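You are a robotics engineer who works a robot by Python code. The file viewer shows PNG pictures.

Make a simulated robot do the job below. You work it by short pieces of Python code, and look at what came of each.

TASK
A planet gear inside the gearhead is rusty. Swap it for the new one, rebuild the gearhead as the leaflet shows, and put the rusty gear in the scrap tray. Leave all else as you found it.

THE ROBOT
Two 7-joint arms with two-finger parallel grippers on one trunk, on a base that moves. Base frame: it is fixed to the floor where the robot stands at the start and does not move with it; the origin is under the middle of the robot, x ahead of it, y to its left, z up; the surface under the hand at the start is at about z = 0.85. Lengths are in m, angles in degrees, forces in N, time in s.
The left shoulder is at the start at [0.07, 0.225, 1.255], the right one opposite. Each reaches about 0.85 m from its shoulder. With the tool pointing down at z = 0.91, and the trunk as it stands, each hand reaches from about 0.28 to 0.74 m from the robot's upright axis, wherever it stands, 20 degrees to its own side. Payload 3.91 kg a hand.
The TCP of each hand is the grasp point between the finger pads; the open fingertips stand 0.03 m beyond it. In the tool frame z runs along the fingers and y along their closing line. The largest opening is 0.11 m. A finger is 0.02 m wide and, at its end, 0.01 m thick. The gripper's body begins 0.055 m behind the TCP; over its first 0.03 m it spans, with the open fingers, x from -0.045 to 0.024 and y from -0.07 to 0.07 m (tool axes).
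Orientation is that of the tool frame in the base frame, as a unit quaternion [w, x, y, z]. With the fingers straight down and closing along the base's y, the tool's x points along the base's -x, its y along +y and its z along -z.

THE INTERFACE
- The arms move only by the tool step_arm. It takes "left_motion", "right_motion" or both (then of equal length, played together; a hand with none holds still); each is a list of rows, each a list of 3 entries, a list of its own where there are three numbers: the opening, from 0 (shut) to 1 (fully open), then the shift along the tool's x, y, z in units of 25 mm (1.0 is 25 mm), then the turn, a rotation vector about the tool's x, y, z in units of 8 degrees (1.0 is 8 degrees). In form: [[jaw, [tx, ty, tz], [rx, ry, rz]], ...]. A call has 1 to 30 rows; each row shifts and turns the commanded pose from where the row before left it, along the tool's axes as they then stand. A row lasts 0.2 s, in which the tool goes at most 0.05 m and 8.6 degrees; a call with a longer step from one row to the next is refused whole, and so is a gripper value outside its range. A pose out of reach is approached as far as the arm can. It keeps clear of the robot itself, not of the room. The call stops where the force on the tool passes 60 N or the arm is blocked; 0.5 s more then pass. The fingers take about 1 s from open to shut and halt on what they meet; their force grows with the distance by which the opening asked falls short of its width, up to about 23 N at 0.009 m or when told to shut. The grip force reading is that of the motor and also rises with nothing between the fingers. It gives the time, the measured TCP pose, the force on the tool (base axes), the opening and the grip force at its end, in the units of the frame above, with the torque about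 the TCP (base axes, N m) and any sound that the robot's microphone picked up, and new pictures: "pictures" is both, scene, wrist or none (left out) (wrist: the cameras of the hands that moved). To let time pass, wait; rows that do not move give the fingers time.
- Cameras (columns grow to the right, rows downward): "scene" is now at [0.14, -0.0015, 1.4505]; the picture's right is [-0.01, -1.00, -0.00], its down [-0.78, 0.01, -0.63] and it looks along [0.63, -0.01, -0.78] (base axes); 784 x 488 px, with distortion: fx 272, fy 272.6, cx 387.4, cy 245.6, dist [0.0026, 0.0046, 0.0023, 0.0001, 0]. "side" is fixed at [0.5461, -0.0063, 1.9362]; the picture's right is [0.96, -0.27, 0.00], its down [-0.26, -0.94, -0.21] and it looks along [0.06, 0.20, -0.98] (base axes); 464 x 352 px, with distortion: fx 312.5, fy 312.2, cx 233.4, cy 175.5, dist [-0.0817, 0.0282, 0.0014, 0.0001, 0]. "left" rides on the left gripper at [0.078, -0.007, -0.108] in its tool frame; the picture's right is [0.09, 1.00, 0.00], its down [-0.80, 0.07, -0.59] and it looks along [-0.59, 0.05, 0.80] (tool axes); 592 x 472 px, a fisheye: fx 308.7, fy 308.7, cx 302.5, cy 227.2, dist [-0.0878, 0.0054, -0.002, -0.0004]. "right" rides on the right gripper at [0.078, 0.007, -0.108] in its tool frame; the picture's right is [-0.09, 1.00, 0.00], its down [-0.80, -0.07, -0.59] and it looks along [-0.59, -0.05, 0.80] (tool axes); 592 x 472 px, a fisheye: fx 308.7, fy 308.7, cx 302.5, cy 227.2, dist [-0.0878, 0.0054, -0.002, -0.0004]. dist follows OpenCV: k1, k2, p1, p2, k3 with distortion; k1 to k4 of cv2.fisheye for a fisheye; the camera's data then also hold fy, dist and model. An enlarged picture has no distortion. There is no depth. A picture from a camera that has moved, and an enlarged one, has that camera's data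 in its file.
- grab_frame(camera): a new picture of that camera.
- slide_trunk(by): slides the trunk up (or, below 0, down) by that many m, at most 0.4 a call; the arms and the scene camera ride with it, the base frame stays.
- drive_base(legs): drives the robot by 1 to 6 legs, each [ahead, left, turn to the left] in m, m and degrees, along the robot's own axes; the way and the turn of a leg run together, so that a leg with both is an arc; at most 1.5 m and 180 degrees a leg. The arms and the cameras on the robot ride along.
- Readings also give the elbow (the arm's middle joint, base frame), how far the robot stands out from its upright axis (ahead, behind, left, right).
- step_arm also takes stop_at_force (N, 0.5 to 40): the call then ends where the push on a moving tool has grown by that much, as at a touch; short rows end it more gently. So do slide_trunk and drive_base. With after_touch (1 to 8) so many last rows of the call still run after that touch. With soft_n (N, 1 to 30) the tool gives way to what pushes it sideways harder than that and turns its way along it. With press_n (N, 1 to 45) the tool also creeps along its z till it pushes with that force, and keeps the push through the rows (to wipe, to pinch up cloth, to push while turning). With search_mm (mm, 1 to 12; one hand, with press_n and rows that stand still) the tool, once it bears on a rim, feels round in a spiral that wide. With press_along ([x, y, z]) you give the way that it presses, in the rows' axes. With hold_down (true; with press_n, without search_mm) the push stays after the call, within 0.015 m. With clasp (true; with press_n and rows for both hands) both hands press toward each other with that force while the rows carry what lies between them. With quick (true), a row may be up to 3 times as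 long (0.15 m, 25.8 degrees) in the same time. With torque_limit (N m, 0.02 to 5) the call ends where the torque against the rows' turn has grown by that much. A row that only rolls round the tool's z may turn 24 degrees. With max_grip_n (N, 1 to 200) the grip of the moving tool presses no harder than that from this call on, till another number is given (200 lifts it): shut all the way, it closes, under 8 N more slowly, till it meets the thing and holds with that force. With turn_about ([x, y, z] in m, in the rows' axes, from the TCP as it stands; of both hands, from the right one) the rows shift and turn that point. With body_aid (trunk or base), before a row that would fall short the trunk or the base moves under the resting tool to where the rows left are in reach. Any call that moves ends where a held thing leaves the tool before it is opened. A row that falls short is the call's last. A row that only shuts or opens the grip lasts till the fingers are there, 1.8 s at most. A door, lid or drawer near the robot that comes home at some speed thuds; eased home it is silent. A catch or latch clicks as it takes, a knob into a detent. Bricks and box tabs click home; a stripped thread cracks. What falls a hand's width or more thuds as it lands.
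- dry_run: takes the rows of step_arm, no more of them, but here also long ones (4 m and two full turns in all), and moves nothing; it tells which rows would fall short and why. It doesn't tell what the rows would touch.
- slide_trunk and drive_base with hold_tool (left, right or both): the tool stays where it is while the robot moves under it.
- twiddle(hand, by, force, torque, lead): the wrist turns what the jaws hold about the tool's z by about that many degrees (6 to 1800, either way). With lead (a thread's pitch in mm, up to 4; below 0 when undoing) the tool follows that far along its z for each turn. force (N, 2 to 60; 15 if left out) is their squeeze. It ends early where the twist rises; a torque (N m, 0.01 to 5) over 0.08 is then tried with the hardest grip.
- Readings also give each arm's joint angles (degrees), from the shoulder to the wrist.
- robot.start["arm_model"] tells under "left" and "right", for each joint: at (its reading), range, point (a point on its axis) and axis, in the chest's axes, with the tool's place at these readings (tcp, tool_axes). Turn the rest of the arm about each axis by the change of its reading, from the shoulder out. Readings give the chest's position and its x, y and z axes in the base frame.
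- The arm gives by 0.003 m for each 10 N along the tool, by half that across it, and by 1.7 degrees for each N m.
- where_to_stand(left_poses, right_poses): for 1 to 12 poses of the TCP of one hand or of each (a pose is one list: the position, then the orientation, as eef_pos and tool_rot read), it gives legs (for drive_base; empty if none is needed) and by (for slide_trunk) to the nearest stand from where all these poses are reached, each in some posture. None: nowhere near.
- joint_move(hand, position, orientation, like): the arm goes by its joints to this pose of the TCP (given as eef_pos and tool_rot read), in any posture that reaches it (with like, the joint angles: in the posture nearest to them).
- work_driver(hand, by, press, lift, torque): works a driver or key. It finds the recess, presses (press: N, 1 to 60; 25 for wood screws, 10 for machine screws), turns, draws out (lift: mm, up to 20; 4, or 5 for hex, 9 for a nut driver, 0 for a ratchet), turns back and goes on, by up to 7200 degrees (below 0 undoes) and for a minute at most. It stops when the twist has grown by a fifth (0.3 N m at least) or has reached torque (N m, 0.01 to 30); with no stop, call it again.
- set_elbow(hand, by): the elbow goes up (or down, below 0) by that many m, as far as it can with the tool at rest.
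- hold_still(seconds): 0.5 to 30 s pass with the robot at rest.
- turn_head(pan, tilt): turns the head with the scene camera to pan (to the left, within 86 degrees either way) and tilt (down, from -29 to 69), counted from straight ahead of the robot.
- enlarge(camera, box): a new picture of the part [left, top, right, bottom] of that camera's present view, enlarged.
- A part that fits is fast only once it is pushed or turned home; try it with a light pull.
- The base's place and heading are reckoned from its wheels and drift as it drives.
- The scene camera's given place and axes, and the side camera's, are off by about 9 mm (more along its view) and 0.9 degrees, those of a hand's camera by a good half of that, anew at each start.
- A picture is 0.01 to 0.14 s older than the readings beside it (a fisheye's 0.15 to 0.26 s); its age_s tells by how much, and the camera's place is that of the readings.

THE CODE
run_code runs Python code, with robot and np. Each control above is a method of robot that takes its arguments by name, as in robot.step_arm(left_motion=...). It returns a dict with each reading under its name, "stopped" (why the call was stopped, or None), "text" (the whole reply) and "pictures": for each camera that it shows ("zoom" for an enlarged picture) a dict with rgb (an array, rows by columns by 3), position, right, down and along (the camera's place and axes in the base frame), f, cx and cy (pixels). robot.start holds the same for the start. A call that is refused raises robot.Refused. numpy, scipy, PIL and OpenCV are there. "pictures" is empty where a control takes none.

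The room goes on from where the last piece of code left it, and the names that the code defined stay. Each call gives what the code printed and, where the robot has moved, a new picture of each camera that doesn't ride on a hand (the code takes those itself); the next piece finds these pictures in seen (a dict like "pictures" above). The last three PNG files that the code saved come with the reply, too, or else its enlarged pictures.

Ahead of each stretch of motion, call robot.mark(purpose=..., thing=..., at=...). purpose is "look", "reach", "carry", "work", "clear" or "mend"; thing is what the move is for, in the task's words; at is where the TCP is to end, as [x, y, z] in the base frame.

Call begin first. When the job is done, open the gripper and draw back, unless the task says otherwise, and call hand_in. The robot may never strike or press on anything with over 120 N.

Request:
begin()

```text
The code runs in /workdir/runs/start0.
time: 0.0
left_eef_pos: [0.534, 0.2052, 1.1725]
left_tool_rot: [-0.001, 0.0, 1.0, 0.0]
left_ft_force: [0.5, 0.0, -0.5]
left_wrist_torque: [0.02, 0.0, 0.01]
left_finger_gap: 0.1097
left_gripper_force: 0.0
left_joint angles: [133.8, 28.4, -125.1, 84.2, -83.7, 38.3, 135.9]
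left_elbow: [0.2728, 0.3524, 1.4349]
right_eef_pos: [0.392, -0.2076, 1.1814]
right_tool_rot: [0.001, 0.001, 1.0, 0.0]
right_ft_force: [0.2, 0.0, -1.1]
right_wrist_torque: [0.0, 0.0, 0.0]
right_finger_gap: 0.1098
right_gripper_force: 0.2
right_joint angles: [-22.8, 138.0, 48.5, 121.1, -75.7, 43.6, 156.7]
right_elbow: [0.1755, -0.4134, 1.4641]
trunk travel left (down, up): [-0.75, 0.19]
robot x, y, heading: [0.0013, -0.0001, -0.2]
stands out: [0.587, 0.265, 0.434, 0.493]
chest position: [0.0045, -0.0, 1.2542]
chest axes: [[1.0, 0.0, -0.0039], [0.0, 1.0, 0.0002], [0.0039, -0.0002, 1.0]]
head pan, tilt: [-0.8, 50.7]
at 0 s; pictures: scene, side
```

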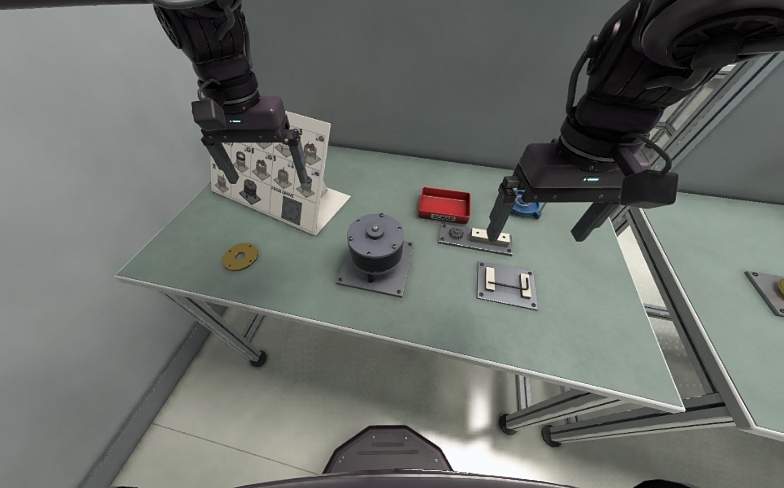

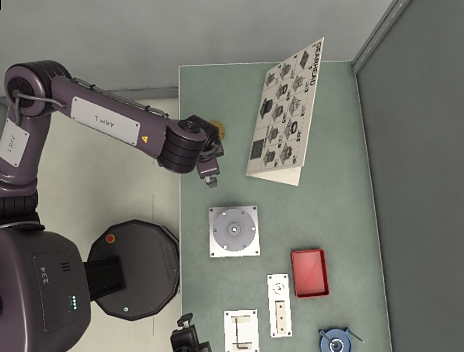

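```python
from PIL import Image
import cv2
def save(p,name):
    Image.fromarray(np.asarray(p['rgb']).astype('uint8')).save(name)
print(robot.start.keys())
r=robot.enlarge(camera='scene',box=[200,100,350,240]); save(r['pictures']['zoom'],'a.png')
print(r['text'])
r=robot.enlarge(camera='side',box=[235,30,335,190]); save(r['pictures']['zoom'],'b.png')
r=robot.grab_frame(camera='left'); print(r['text']); save(r['pictures']['left'],'c.png')
```

```text
dict_keys(['stopped', 'text', 'time', 'left_eef_pos', 'left_tool_rot', 'left_ft_force', 'left_wrist_torque', 'left_finger_gap', 'left_gripper_force', 'left_joint angles', 'left_elbow', 'right_eef_pos', 'right_tool_rot', 'right_ft_force', 'right_wrist_torque', 'right_finger_gap', 'right_gripper_force', 'right_joint angles', 'right_elbow', 'trunk travel left (down, up)', 'robot x, y, heading', 'stands out', 'chest position', 'chest axes', 'head pan, tilt', 'pictures', 'arm_model'])
3.49 times; it has an f, cx and cy of its own
taken
at 0 s; pictures: a.png, b.png, c.png
```

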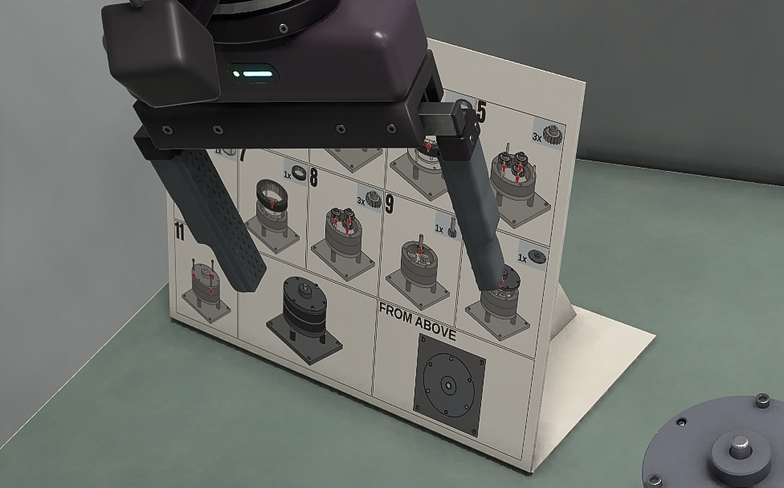

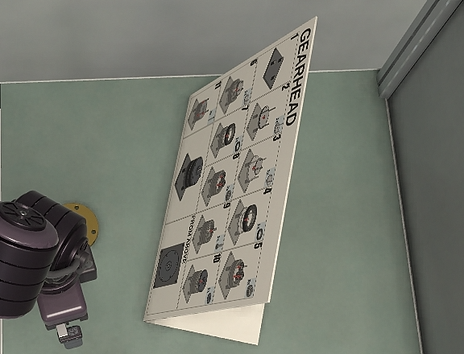

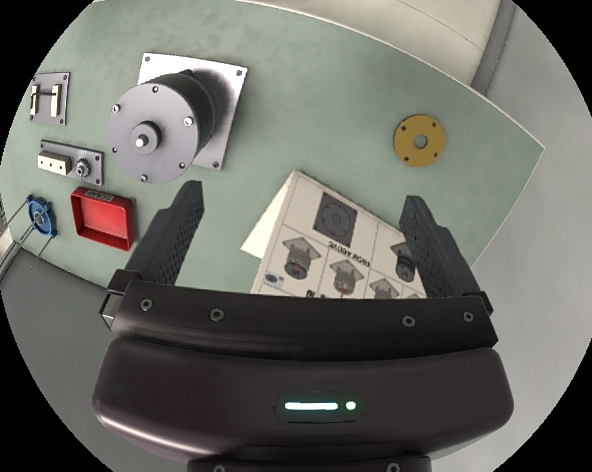

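```python
def zoom(cam,box,name=None,up=1):
    r=robot.enlarge(camera=cam,box=box); p=r['pictures']['zoom']
    if name:
        im=Image.fromarray(np.asarray(p['rgb']).astype('uint8'))
        if up!=1: im=im.resize((int(im.width*up),int(im.height*up)),Image.LANCZOS)
        im.save(name)
    return p
a=zoom('side',[255,35,332,93]); b=zoom('side',[247,85,324,143]); c=zoom('side',[240,130,317,188])
for p,n in((a,'a.png'),(b,'b.png'),(c,'c.png')):
    im=Image.fromarray(p['rgb']).rotate(90,expand=True); im=im.resize((im.width*2,im.height*2),Image.LANCZOS); im.save(n)
print({k:v for k,v in a.items() if k!='rgb'})
```

```text
{'position': array([ 0.5461, -0.0063,  1.9362]), 'right': array([ 0.9628, -0.2702,  0.    ]), 'down': array([-0.2644, -0.9419, -0.2074]), 'along': array([ 0.056 ,  0.1996, -0.9783]), 'f': 1811.6, 'cx': -124.0, 'cy': 836.4, 'age_s': 0.13}
at 0 s; pictures: a.png, b.png, c.png
```

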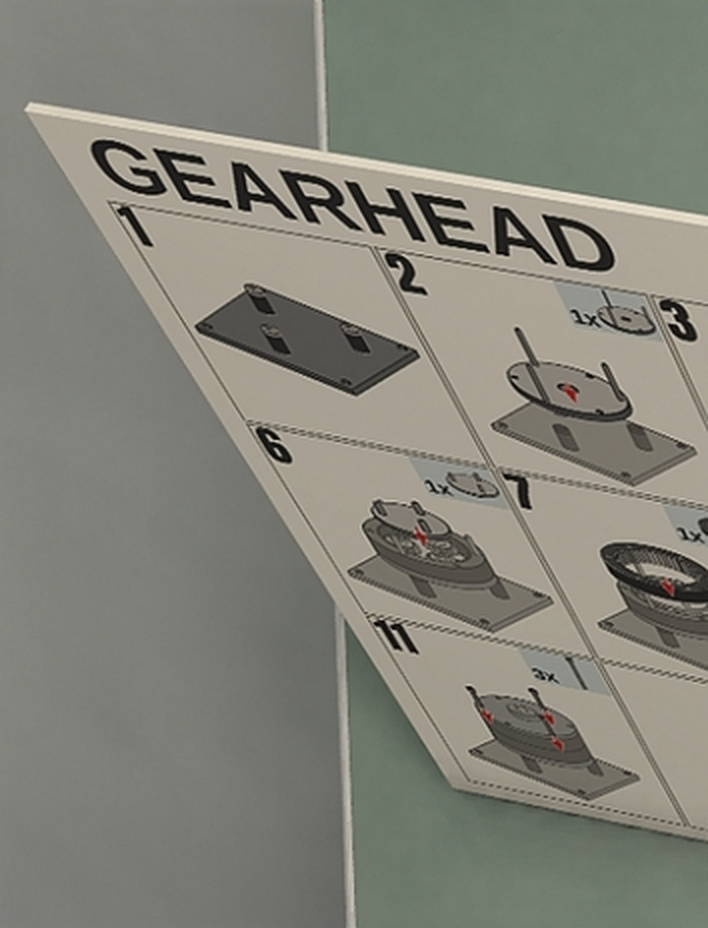

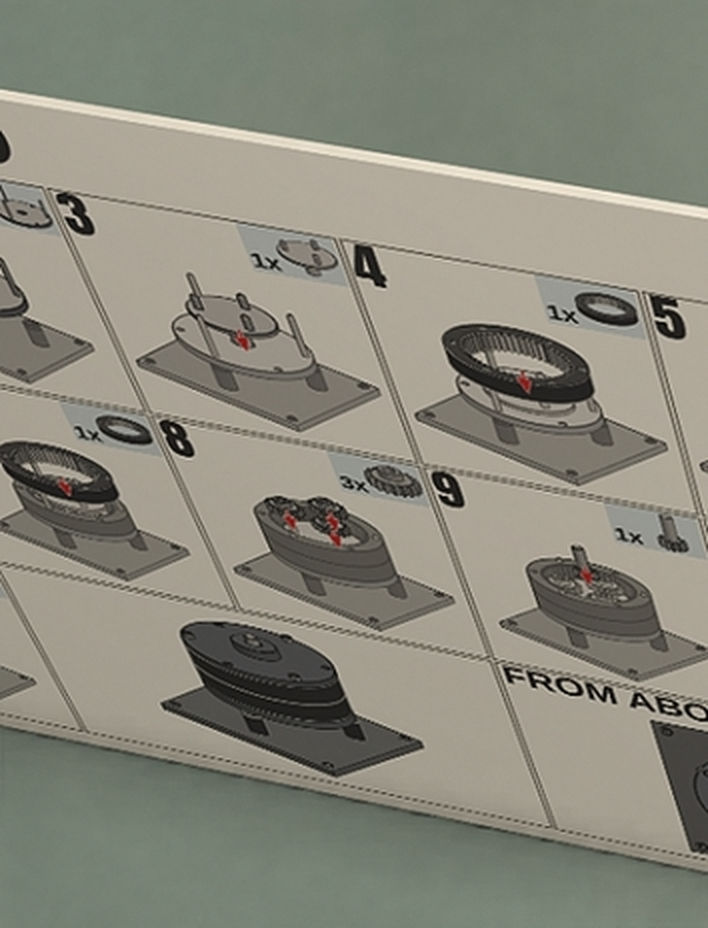

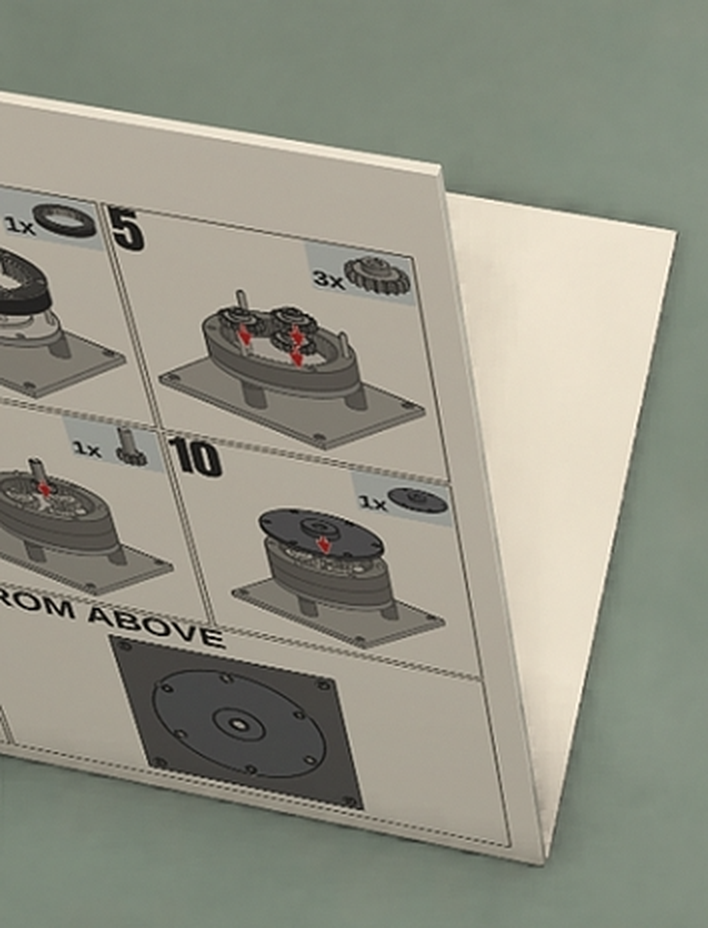

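```python
zoom('scene',[315,205,445,300],'a.png',1.5)
zoom('scene',[410,175,560,320],'b.png',1.5)
zoom('right',[0,0,592,472],'c.png',1.5)
```

```text
at 0 s; pictures: a.png, b.png, c.png
```

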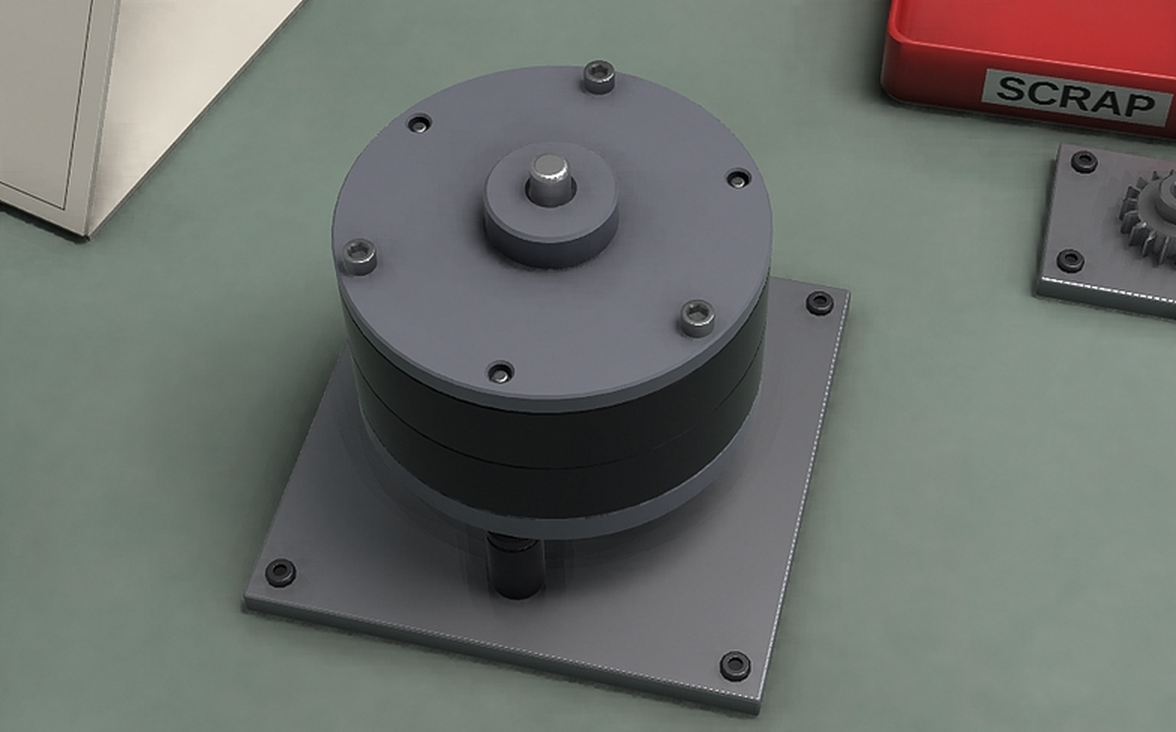

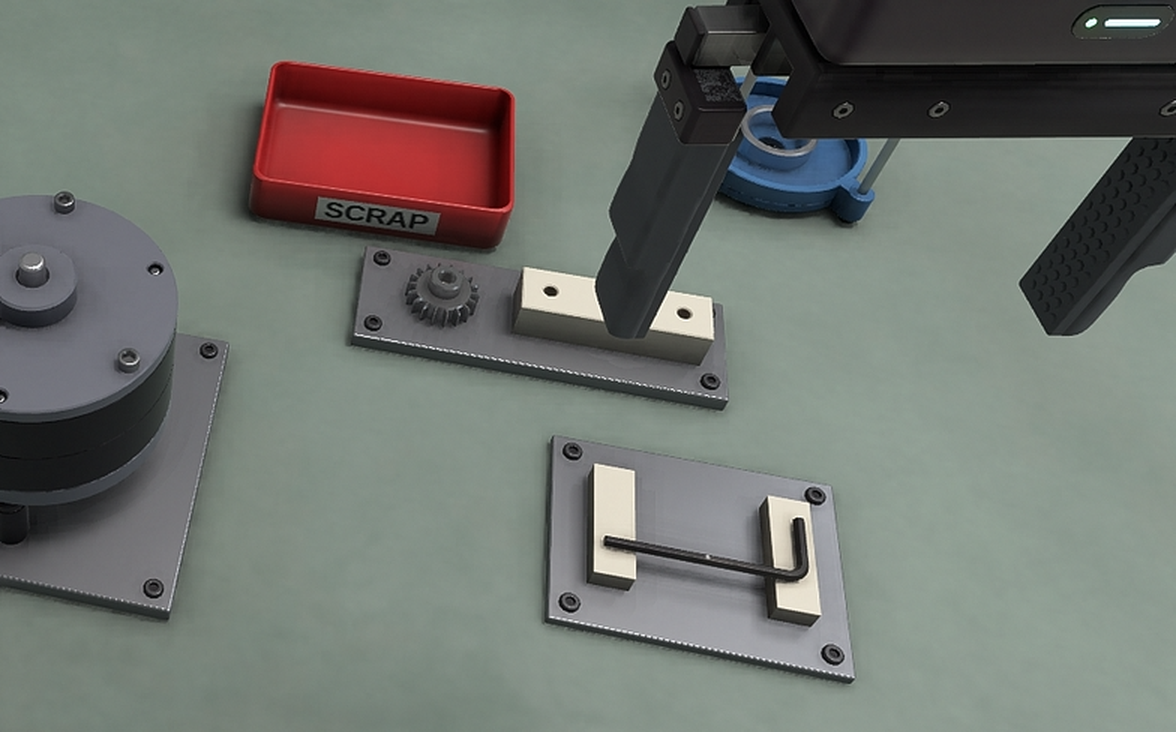

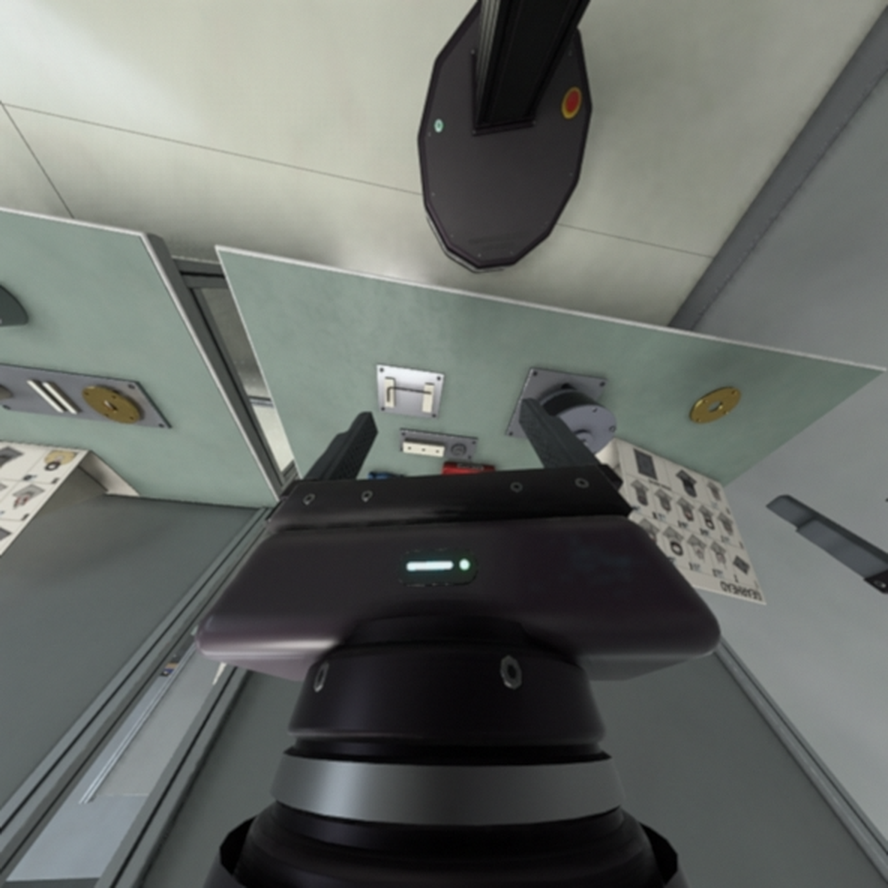

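```python
P={}
P['side_gh']=zoom('side',[195,200,273,260],'a.png',2)
P['side_key']=zoom('side',[205,294,283,352],'b.png',2)
P['side_hold']=zoom('side',[245,268,335,340],'c.png',2)
for k in P: print(k,{q:v for q,v in P[k].items() if q!='rgb'},P[k]['rgb'].shape)
print(robot.start['arm_model'])
```

```text
side_gh {'position': array([ 0.5461, -0.0063,  1.9362]), 'right': array([ 0.9628, -0.2702,  0.    ]), 'down': array([-0.2644, -0.9419, -0.2074]), 'along': array([ 0.056 ,  0.1996, -0.9783]), 'f': 1827.0, 'cx': 228.4, 'cy': -143.2, 'age_s': 0.13} (354, 464, 3)
side_key {'position': array([ 0.5461, -0.0063,  1.9362]), 'right': array([ 0.9628, -0.2702,  0.    ]), 'down': array([-0.2644, -0.9419, -0.2074]), 'along': array([ 0.056 ,  0.1996, -0.9783]), 'f': 1814.1, 'cx': 169.0, 'cy': -695.5, 'age_s': 0.13} (354, 464, 3)
side_hold {'position': array([ 0.5461, -0.0063,  1.9362]), 'right': array([ 0.9628, -0.2702,  0.    ]), 'down': array([-0.2644, -0.9419, -0.2074]), 'along': array([ 0.056 ,  0.1996, -0.9783]), 'f': 1459.9, 'cx': -39.2, 'cy': -435.3, 'age_s': 0.13} (354, 464, 3)
{'left': {'at': [133.81, 28.38, -125.14, 84.19, -83.74, 38.29, 135.94], 'range': [[-66.0, 170.0], [-23.0, 147.0], [-147.0, 147.0], [2.0, 144.0], [-84.0, 84.0], [-115.0, 115.0], [-172.0, 172.0]], 'point': [[0.0651, 0.1552, 0.0004], [0.0651, 0.2252, 0.0004], [0.1221, 0.268, 0.0554], [0.2685, 0.3535, 0.1809], [0.4906, 0.1742, 0.1703], [0.5244, 0.2064, 0.1116], [0.5247, 0.2064, 0.0566]], 'axis': [[0.0, -1.0, 0.0002], [-0.695, 0.0001, 0.719], [-0.6326, -0.4755, -0.6114], [0.3715, 0.5063, -0.7782], [-0.5605, -0.5459, -0.6227], [-0.6952, 0.7188, -0.0043], [-0.0058, 0.0004, 1.0]], 'slides': [False, False, False, False, False, False, False], 'tcp': [0.5255, 0.2064, -0.0784], 'tool_axes': [[-1.0, 0.0002, -0.0058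], [0.0002, 1.0, -0.0004], [0.0058, -0.0004, -1.0]]}, 'right': {'at': [-22.82, 137.95, 48.51, 121.09, -75.68, 43.64, 156.73], 'range': [[-66.0, 170.0], [-23.0, 147.0], [-147.0, 147.0], [2.0, 144.0], [-84.0, 84.0], [-115.0, 115.0], [-172.0, 172.0]], 'point': [[0.0651, -0.1548, 0.0005], [0.0651, -0.2248, 0.0005], [0.0908, -0.285, 0.0622], [0.1668, -0.4145, 0.2104], [0.3344, -0.1859, 0.1742], [0.3823, -0.2064, 0.1203], [0.3827, -0.2065, 0.0653]], 'axis': [[0.0, -1.0, 0.0002], [-0.9232, 0.0001, 0.3842], [0.2853, -0.6696, 0.6857], [-0.521, 0.4921, 0.6974], [0.6598, -0.2861, 0.6949], [0.3958, 0.9183, 0.0023], [0.007, -0.0005, -1.0]], 'slides': [False, False, False, False, False, False, False], 'tcp': [0.3836, -0.2065, -0.0697], 'tool_axes': [[-1.0, 0.0009, -0.007], [0.0009, 1.0, -0.0005], [0.007, -0.0005, -1.0]]}}
at 0 s; pictures: a.png, b.png, c.png
```

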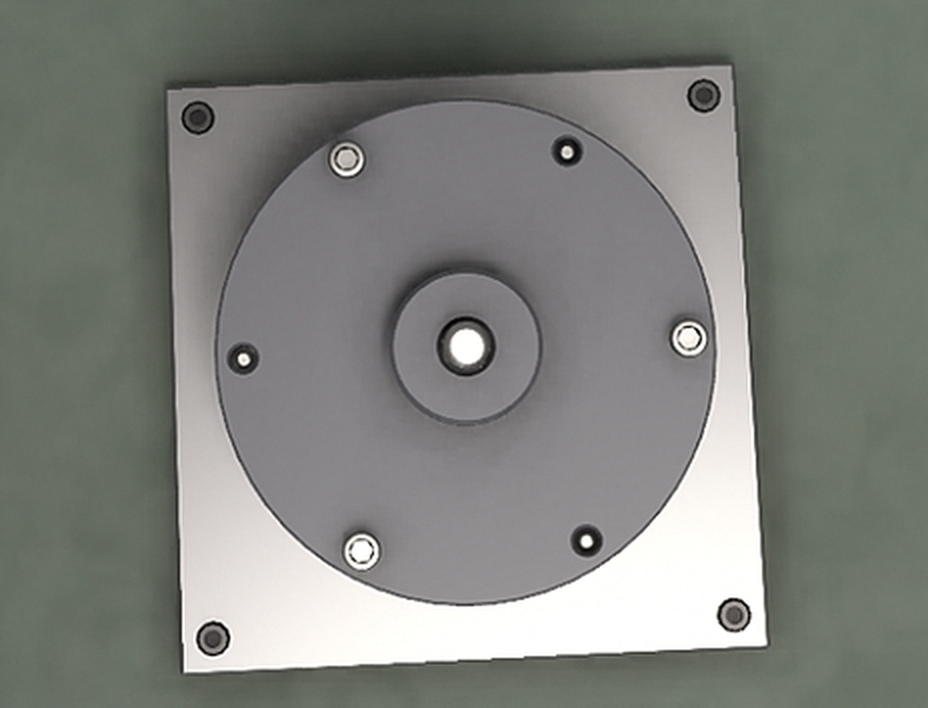

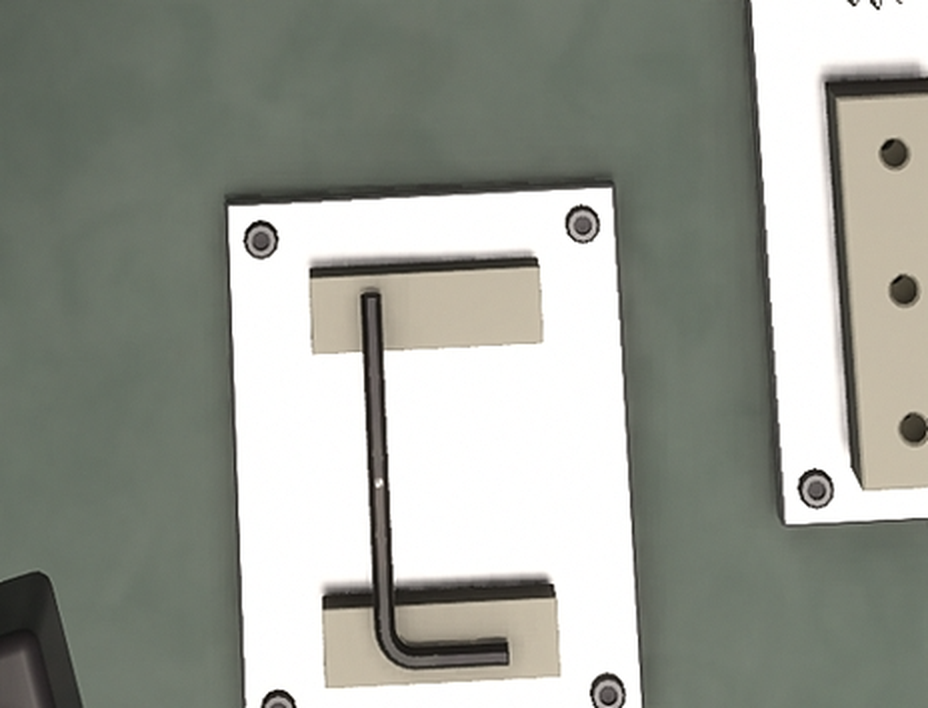

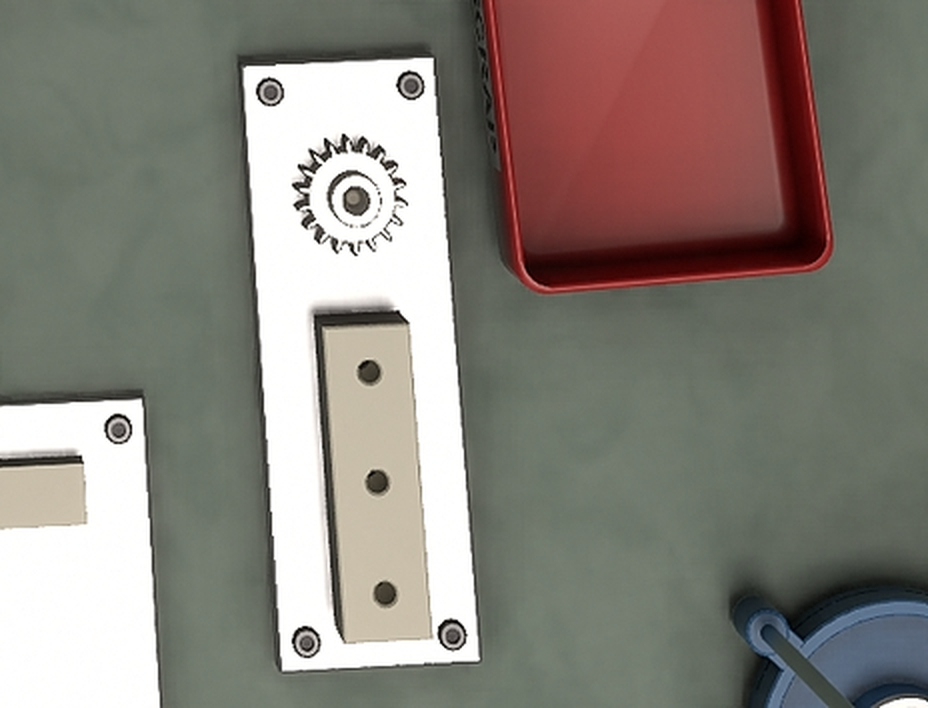

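```python
P['l_gh']=zoom('left',[95,45,255,190],'a.png',2)
P['l_hold']=zoom('left',[20,60,120,200],'b.png',2)
r=robot.grab_frame(camera='right'); P['r0']=r['pictures']['right']; save(P['r0'],'c.png')
for k in ['l_gh','l_hold','r0']: print(k,{q:v for q,v in P[k].items() if q!='rgb'},P[k]['rgb'].shape)
```

```text
l_gh {'position': array([0.4552, 0.1985, 1.2823]), 'right': array([-8.660e-02,  9.962e-01, -1.000e-04]), 'down': array([0.8024, 0.0698, 0.5926]), 'along': array([ 0.5904,  0.0512, -0.8054]), 'f': 625.5, 'cx': 689.5, 'cy': 637.0, 'age_s': 0.172} (592, 592, 3)
l_hold {'position': array([0.4552, 0.1985, 1.2823]), 'right': array([-8.660e-02,  9.962e-01, -1.000e-04]), 'down': array([0.8024, 0.0698, 0.5926]), 'along': array([ 0.5904,  0.0512, -0.8054]), 'f': 290.3, 'cx': 622.3, 'cy': 622.3, 'age_s': 0.172} (592, 592, 3)
r0 {'position': array([ 0.3175, -0.1989,  1.2927]), 'right': array([8.800e-02, 9.961e-01, 2.000e-04]), 'down': array([ 0.8009, -0.0709,  0.5946]), 'along': array([ 0.5923, -0.0522, -0.804 ]), 'f': 308.7, 'cx': 302.5, 'cy': 227.2, 'fy': 308.7, 'dist': array([-0.0878,  0.0054, -0.002 , -0.0004]), 'model': 'fisheye', 'age_s': 0.252} (472, 592, 3)
at 0 s; pictures: a.png, b.png, c.png
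```

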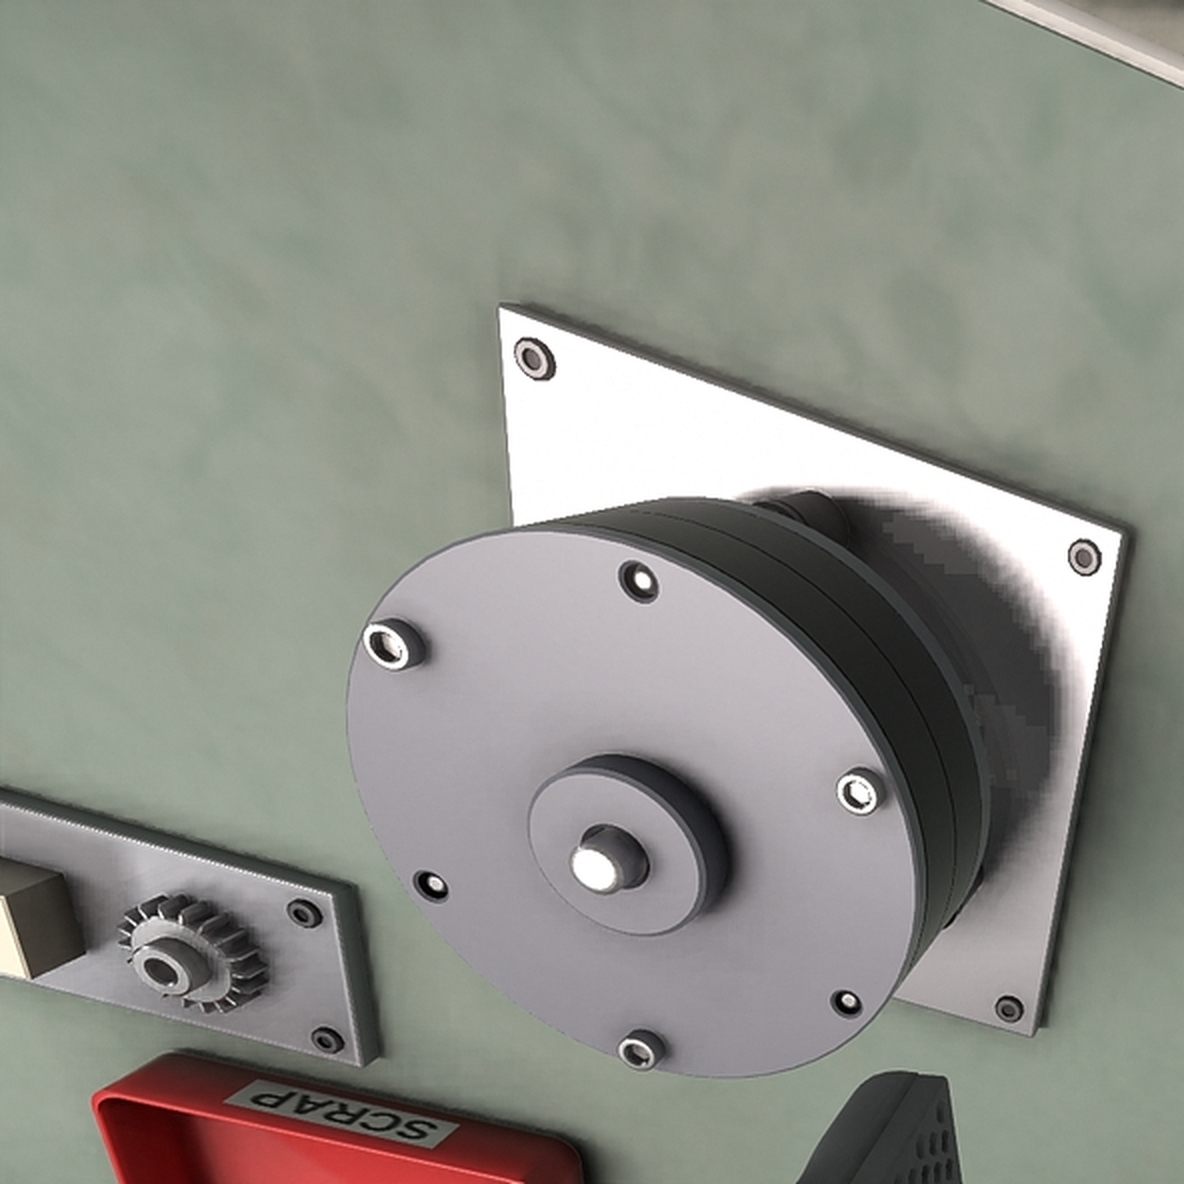

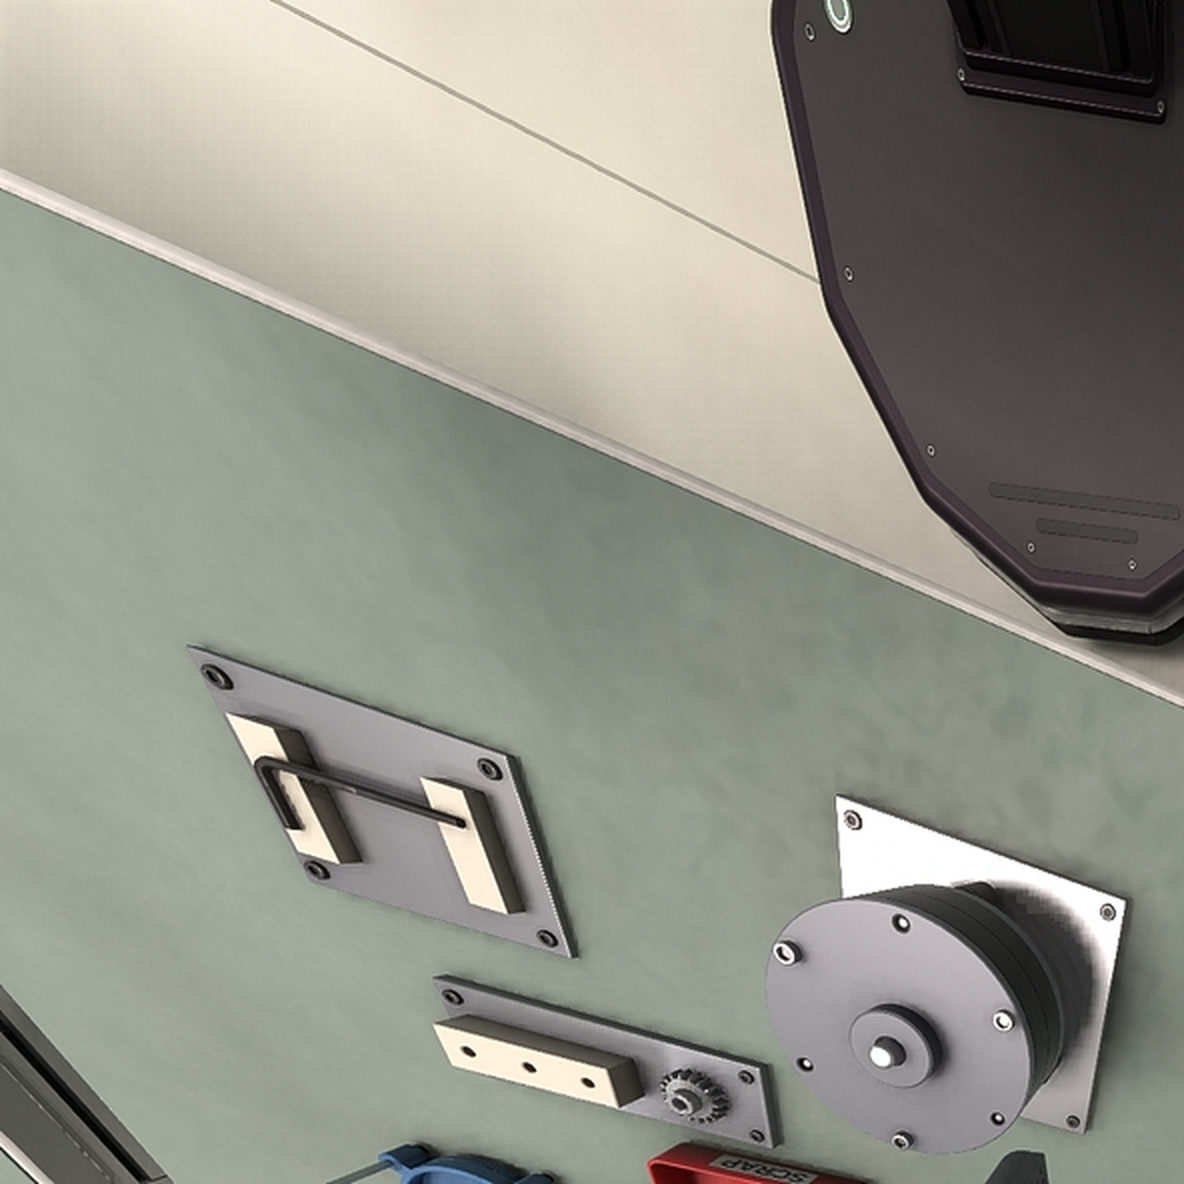

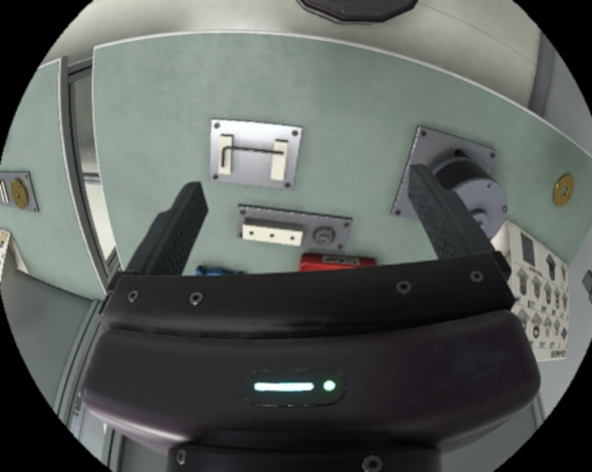

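```python
P['sc_gh']=zoom('scene',[315,205,445,300])
P['sc_key']=zoom('scene',[410,175,560,320])
P['r_key']=zoom('right',[200,110,365,260],'a.png',2)
P['r_gh']=zoom('right',[380,110,520,250],'b.png',2)
P['sc_key2']=zoom('scene',[440,245,571,326],'c.png',1.5)
```

```text
at 0 s; pictures: a.png, b.png, c.png
```

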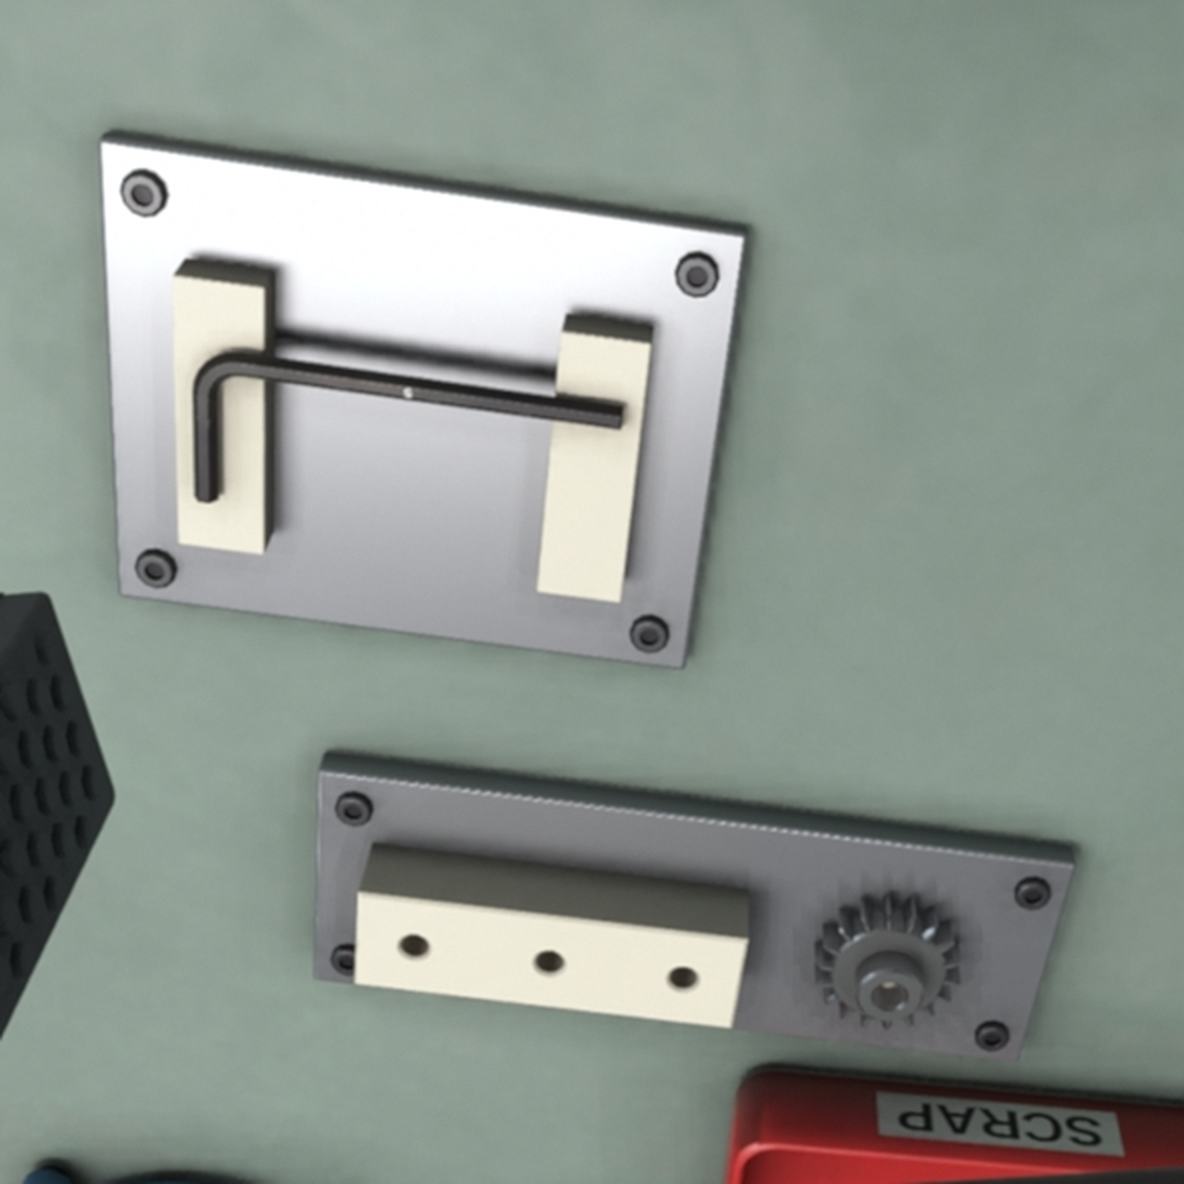

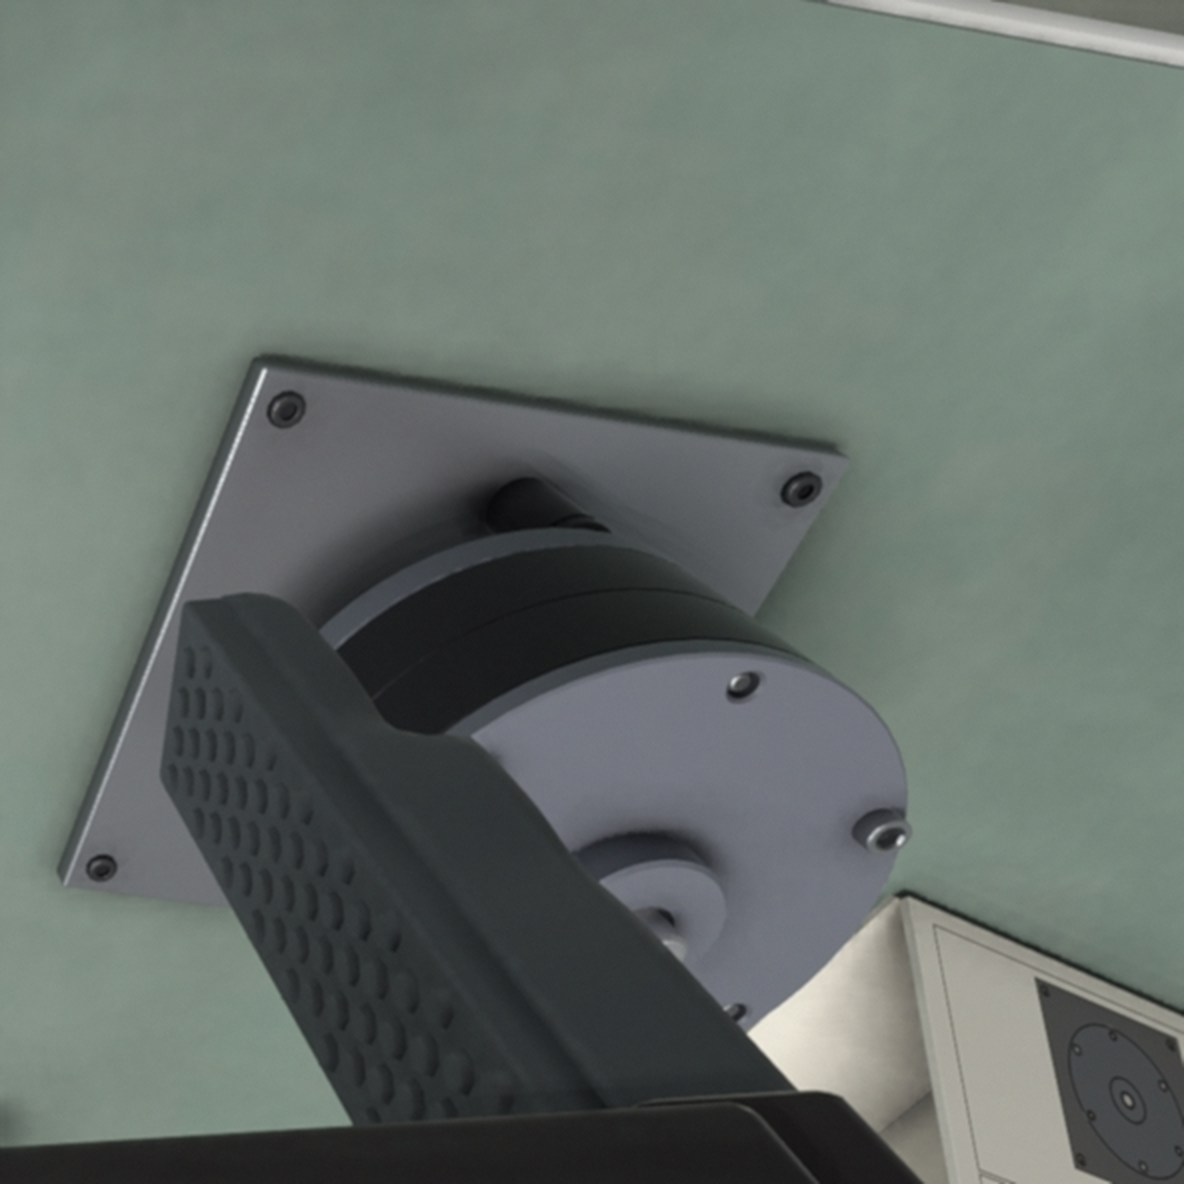

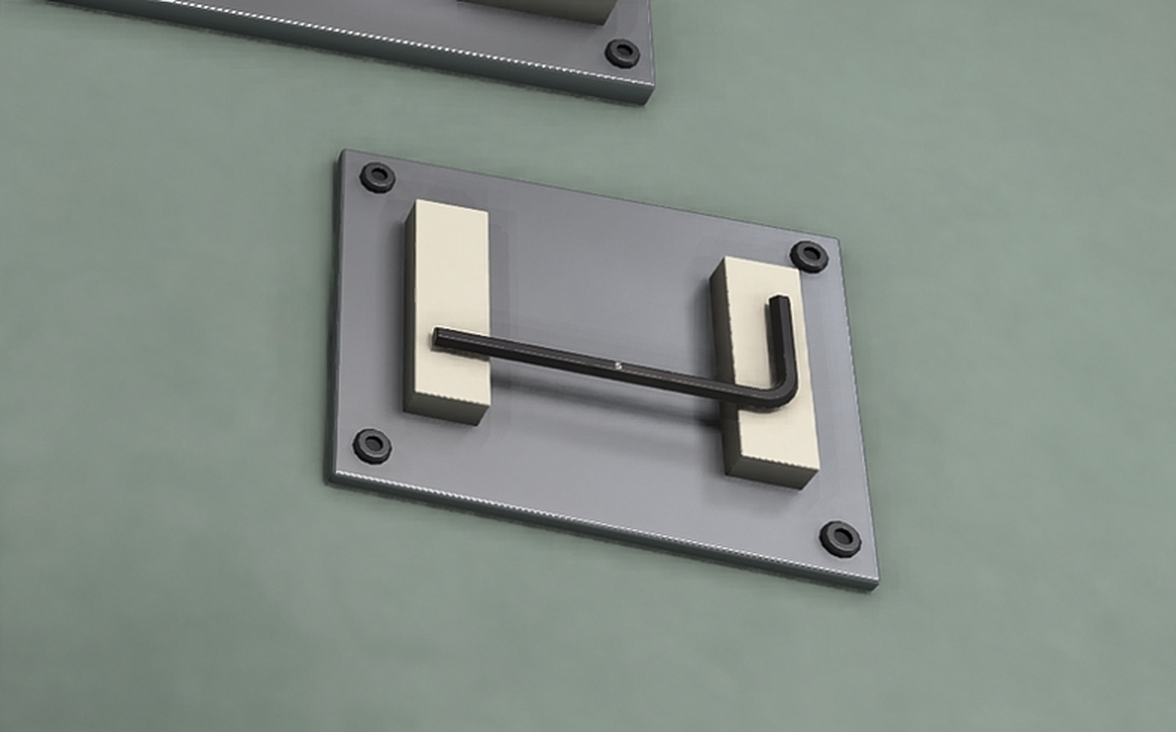

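```python
from scipy.spatial.transform import Rotation as Rot
from scipy.optimize import least_squares
np.set_printoptions(precision=4,suppress=True,linewidth=160)
CAM={}  # picture key -> camera name
for k in P: CAM[k]={'side':'side','sc':'scene','l':'left','r':'right','r0':'right'}[k.split('_')[0]]
OBS=[]
def add(k,up,**pts):
    for n,(u,v) in pts.items(): OBS.append((k,n,(u+0.5)/up-0.5,(v+0.5)/up-0.5))
add('side_gh',2,Bnl=(198,118),Bfl=(703,95),Bnr=(213,638),Bfr=(733,615),S1=(346,159),S2=(688,338),S3=(361,551),D1=(243,358),D2=(567,151),D3=(586,541),sh=(466,346))
add('side_key',2,Knl=(261,239),Kfl=(582,224),Kfr=(607,694),Hnr=(815,488),h1=(894,152),h2=(904,289),h3=(914,428),k5=(379,483))
add('side_hold',2,Hnl=(270,92),Hfl=(411,85),Hnr=(306,641),Hfr=(452,634),h1=(369,371),h2=(377,482),h3=(385,594),G=(356,201),Kfl=(118,429))
add('sc_gh',1.5,Bnl=(280,571),Bnr=(735,664),Bfr=(820,300),S1=(359,251),S2=(599,71),S3=(697,312),sh=(548,163),D1=(500,372),D2=(420,123),D3=(738,179),Hnl=(1070,259),Hfl=(1084,159))
add('sc_key',1.5,Hnl=(373,322),Hfl=(382,257),Hnr=(710,380),h1=(551,291),h3=(684,313),G=(447,276))
add('sc_key2',1.5,Kfl=(377,175),Kfr=(809,254),Knl=(373,443),Knr=(841,537),Hnr=(623,51),k5=(618,366))
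add('l_gh',2,Bnr=(533,358),Bnl=(1084,557),Bfl=(1008,1009),S3=(386,645),S1=(857,792),S2=(636,1051),sh=(594,869),D1=(639,581),D3=(430,886),D2=(846,1001),Hnl=(303,912),Hfl=(325,1039),G=(160,968))
add('l_hold',2,Knr=(214,676),Knl=(488,768),Kfl=(546,938),Kfr=(315,870),Hnr=(451,996),h3=(468,1051),h2=(528,1067),h1=(587,1082))
add('r_key',2,Knr=(144,193),Knl=(697,274),Kfl=(649,634),Kfr=(155,569),Hnr=(353,809),Hnl=(1032,893),Hfl=(992,1036),h3=(413,945),h2=(549,961),h1=(683,977),G=(889,996),k5=(408,392))
add('r_gh',2,Bnr=(286,409),Bnl=(802,489),Bfr=(101,868),S1=(887,836),D1=(743,685))
CORR={c:np.zeros(6) for c in ['side','scene','left','right']}
def campose(p,c,corr=None):
    x=(CORR if corr is None else corr)[c]
    R=np.array([p['right'],p['down'],p['along']]).T
    U,_,Vt=np.linalg.svd(R); R=U@Vt
    return np.array(p['position'])+R@x[:3], R@Rot.from_rotvec(x[3:]).as_matrix()
def proj(k,X,corr=None):
    p=P[k]; o,R=campose(p,CAM[k],corr); q=(np.asarray(X)-o)@R
    return np.stack([p['cx']+p['f']*q[...,0]/q[...,2],p['cy']+p['f']*q[...,1]/q[...,2]],-1)
def ray(k,u,v,up=1):
    u=(u+.5)/up-.5; v=(v+.5)/up-.5
    p=P[k]; o,R=campose(p,CAM[k]); d=R@np.array([(u-p['cx'])/p['f'],(v-p['cy'])/p['f'],1]); return o,d/np.linalg.norm(d)
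def onz(k,u,v,z,up=1):
    o,d=ray(k,u,v,up); return o+d*(z-o[2])/d[2]
def tri(*obs):
    A=np.zeros((3,3)); b=np.zeros(3)
    for ob in obs:
        o,d=ray(*ob); M=np.eye(3)-np.outer(d,d); A+=M; b+=M@o
    return np.linalg.solve(A,b)
PT={}
LEVEL=[['Bnl','Bnr','Bfl','Bfr'],['Knl','Knr','Kfl','Kfr'],['Hnl','Hnr','Hfl','Hfr'],['S1','S2','S3'],['D1','D2','D3'],['h1','h2','h3']]
EXTRA=[]
def BA(show=True):
    names=sorted({o[1] for o in OBS}); cams=list(CORR)
    x0=np.concatenate([CORR[c] for c in cams]+[PT.get(n,np.array([.5,-.1,.87])) for n in names])
    ks=sorted({o[0] for o in OBS})
    grp={k:([names.index(o[1]) for o in OBS if o[0]==k],np.array([o[2:] for o in OBS if o[0]==k])) for k in ks}
    def res(x,raw=False):
        corr={c:x[6*i:6*i+6] for i,c in enumerate(cams)}; X=x[24:].reshape(-1,3); r=[];rr={}
        for k in ks:
            e=proj(k,X[grp[k][0]],corr)-grp[k][1]; rr[k]=e; r.append(e.ravel()/0.7)
        if raw: return rr
        for c in cams:
            s=(0.006,0.009) if c in('side','scene') else (0.003,0.005)
            r.append(corr[c][:3]/s[0]); r.append(corr[c][3:]/s[1])
        for g in LEVEL:
            z=X[[names.index(n) for n in g if n in names],2]; r.append((z-z.mean())/0.0001)
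        for f in EXTRA: r.append(np.atleast_1d(f(corr,dict(zip(names,X)))))
        return np.concatenate(r)
    s=least_squares(res,x0,loss='soft_l1',f_scale=2,x_scale=0.001)
    for i,c in enumerate(cams): CORR[c]=s.x[6*i:6*i+6]
    for n,X in zip(names,s.x[24:].reshape(-1,3)): PT[n]=X
    if show:
        for c in cams: print(c,CORR[c][:3]*1000,np.degrees(CORR[c][3:]))
        for k,e in res(s.x,True).items(): print(k,'rms %.2f max %.2f'%(np.sqrt((e**2).mean()),abs(e).max()),names[grp[k][0][abs(e).max(1).argmax()]])
        for n in names: print(n,PT[n])
BA()
```

```text
side [-2.0091 -1.0454 -5.6256] [0.0829 0.3696 0.2619]
scene [-4.3254 -2.7262 10.5469] [-0.5357 -0.2842 -0.3653]
left [ 0.2275 -2.8579 -2.5316] [0.0022 0.1449 0.2629]
right [-0.8577  1.5444  1.8468] [ 0.1994 -0.2503 -0.0694]
l_gh rms 0.36 max 1.02 D3
l_hold rms 0.25 max 0.60 Kfr
r_gh rms 0.30 max 0.65 Bnr
r_key rms 0.24 max 0.49 Knr
sc_gh rms 0.28 max 0.72 D3
sc_key rms 0.23 max 0.30 h1
sc_key2 rms 0.27 max 0.42 Kfl
side_gh rms 0.31 max 0.92 sh
side_hold rms 0.17 max 0.43 Hnr
side_key rms 0.18 max 0.34 k5
Bfl [0.6513 0.0833 0.8632]
Bfr [ 0.6166 -0.0621  0.8632]
Bnl [0.5061 0.1181 0.8632]
Bnr [ 0.4713 -0.0272  0.8632]
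D1 [0.5048 0.0415 0.9708]
D2 [0.6015 0.07   0.9708]
D3 [ 0.578  -0.0281  0.9708]
G [ 0.6516 -0.1935  0.8822]
Hfl [ 0.6841 -0.1653  0.8631]
Hfr [ 0.6423 -0.3394  0.8631]
Hnl [ 0.6355 -0.1536  0.8631]
Hnr [ 0.5936 -0.3279  0.8631]
Kfl [ 0.5518 -0.2462  0.8591]
Kfr [ 0.5239 -0.3624  0.8591]
Knl [ 0.4647 -0.2254  0.8591]
Knr [ 0.4367 -0.3415  0.8591]
S1 [0.5447 0.0838 0.9768]
S2 [0.6178 0.0143 0.9768]
S3 [ 0.5213 -0.0143  0.9768]
h1 [ 0.6389 -0.2467  0.8846]
h2 [ 0.6308 -0.2807  0.8846]
h3 [ 0.6226 -0.3147  0.8846]
k5 [ 0.4798 -0.2905  0.8735]
sh [0.5614 0.0281 0.9957]
at 0 s; pictures: none, as the robot has not moved
```

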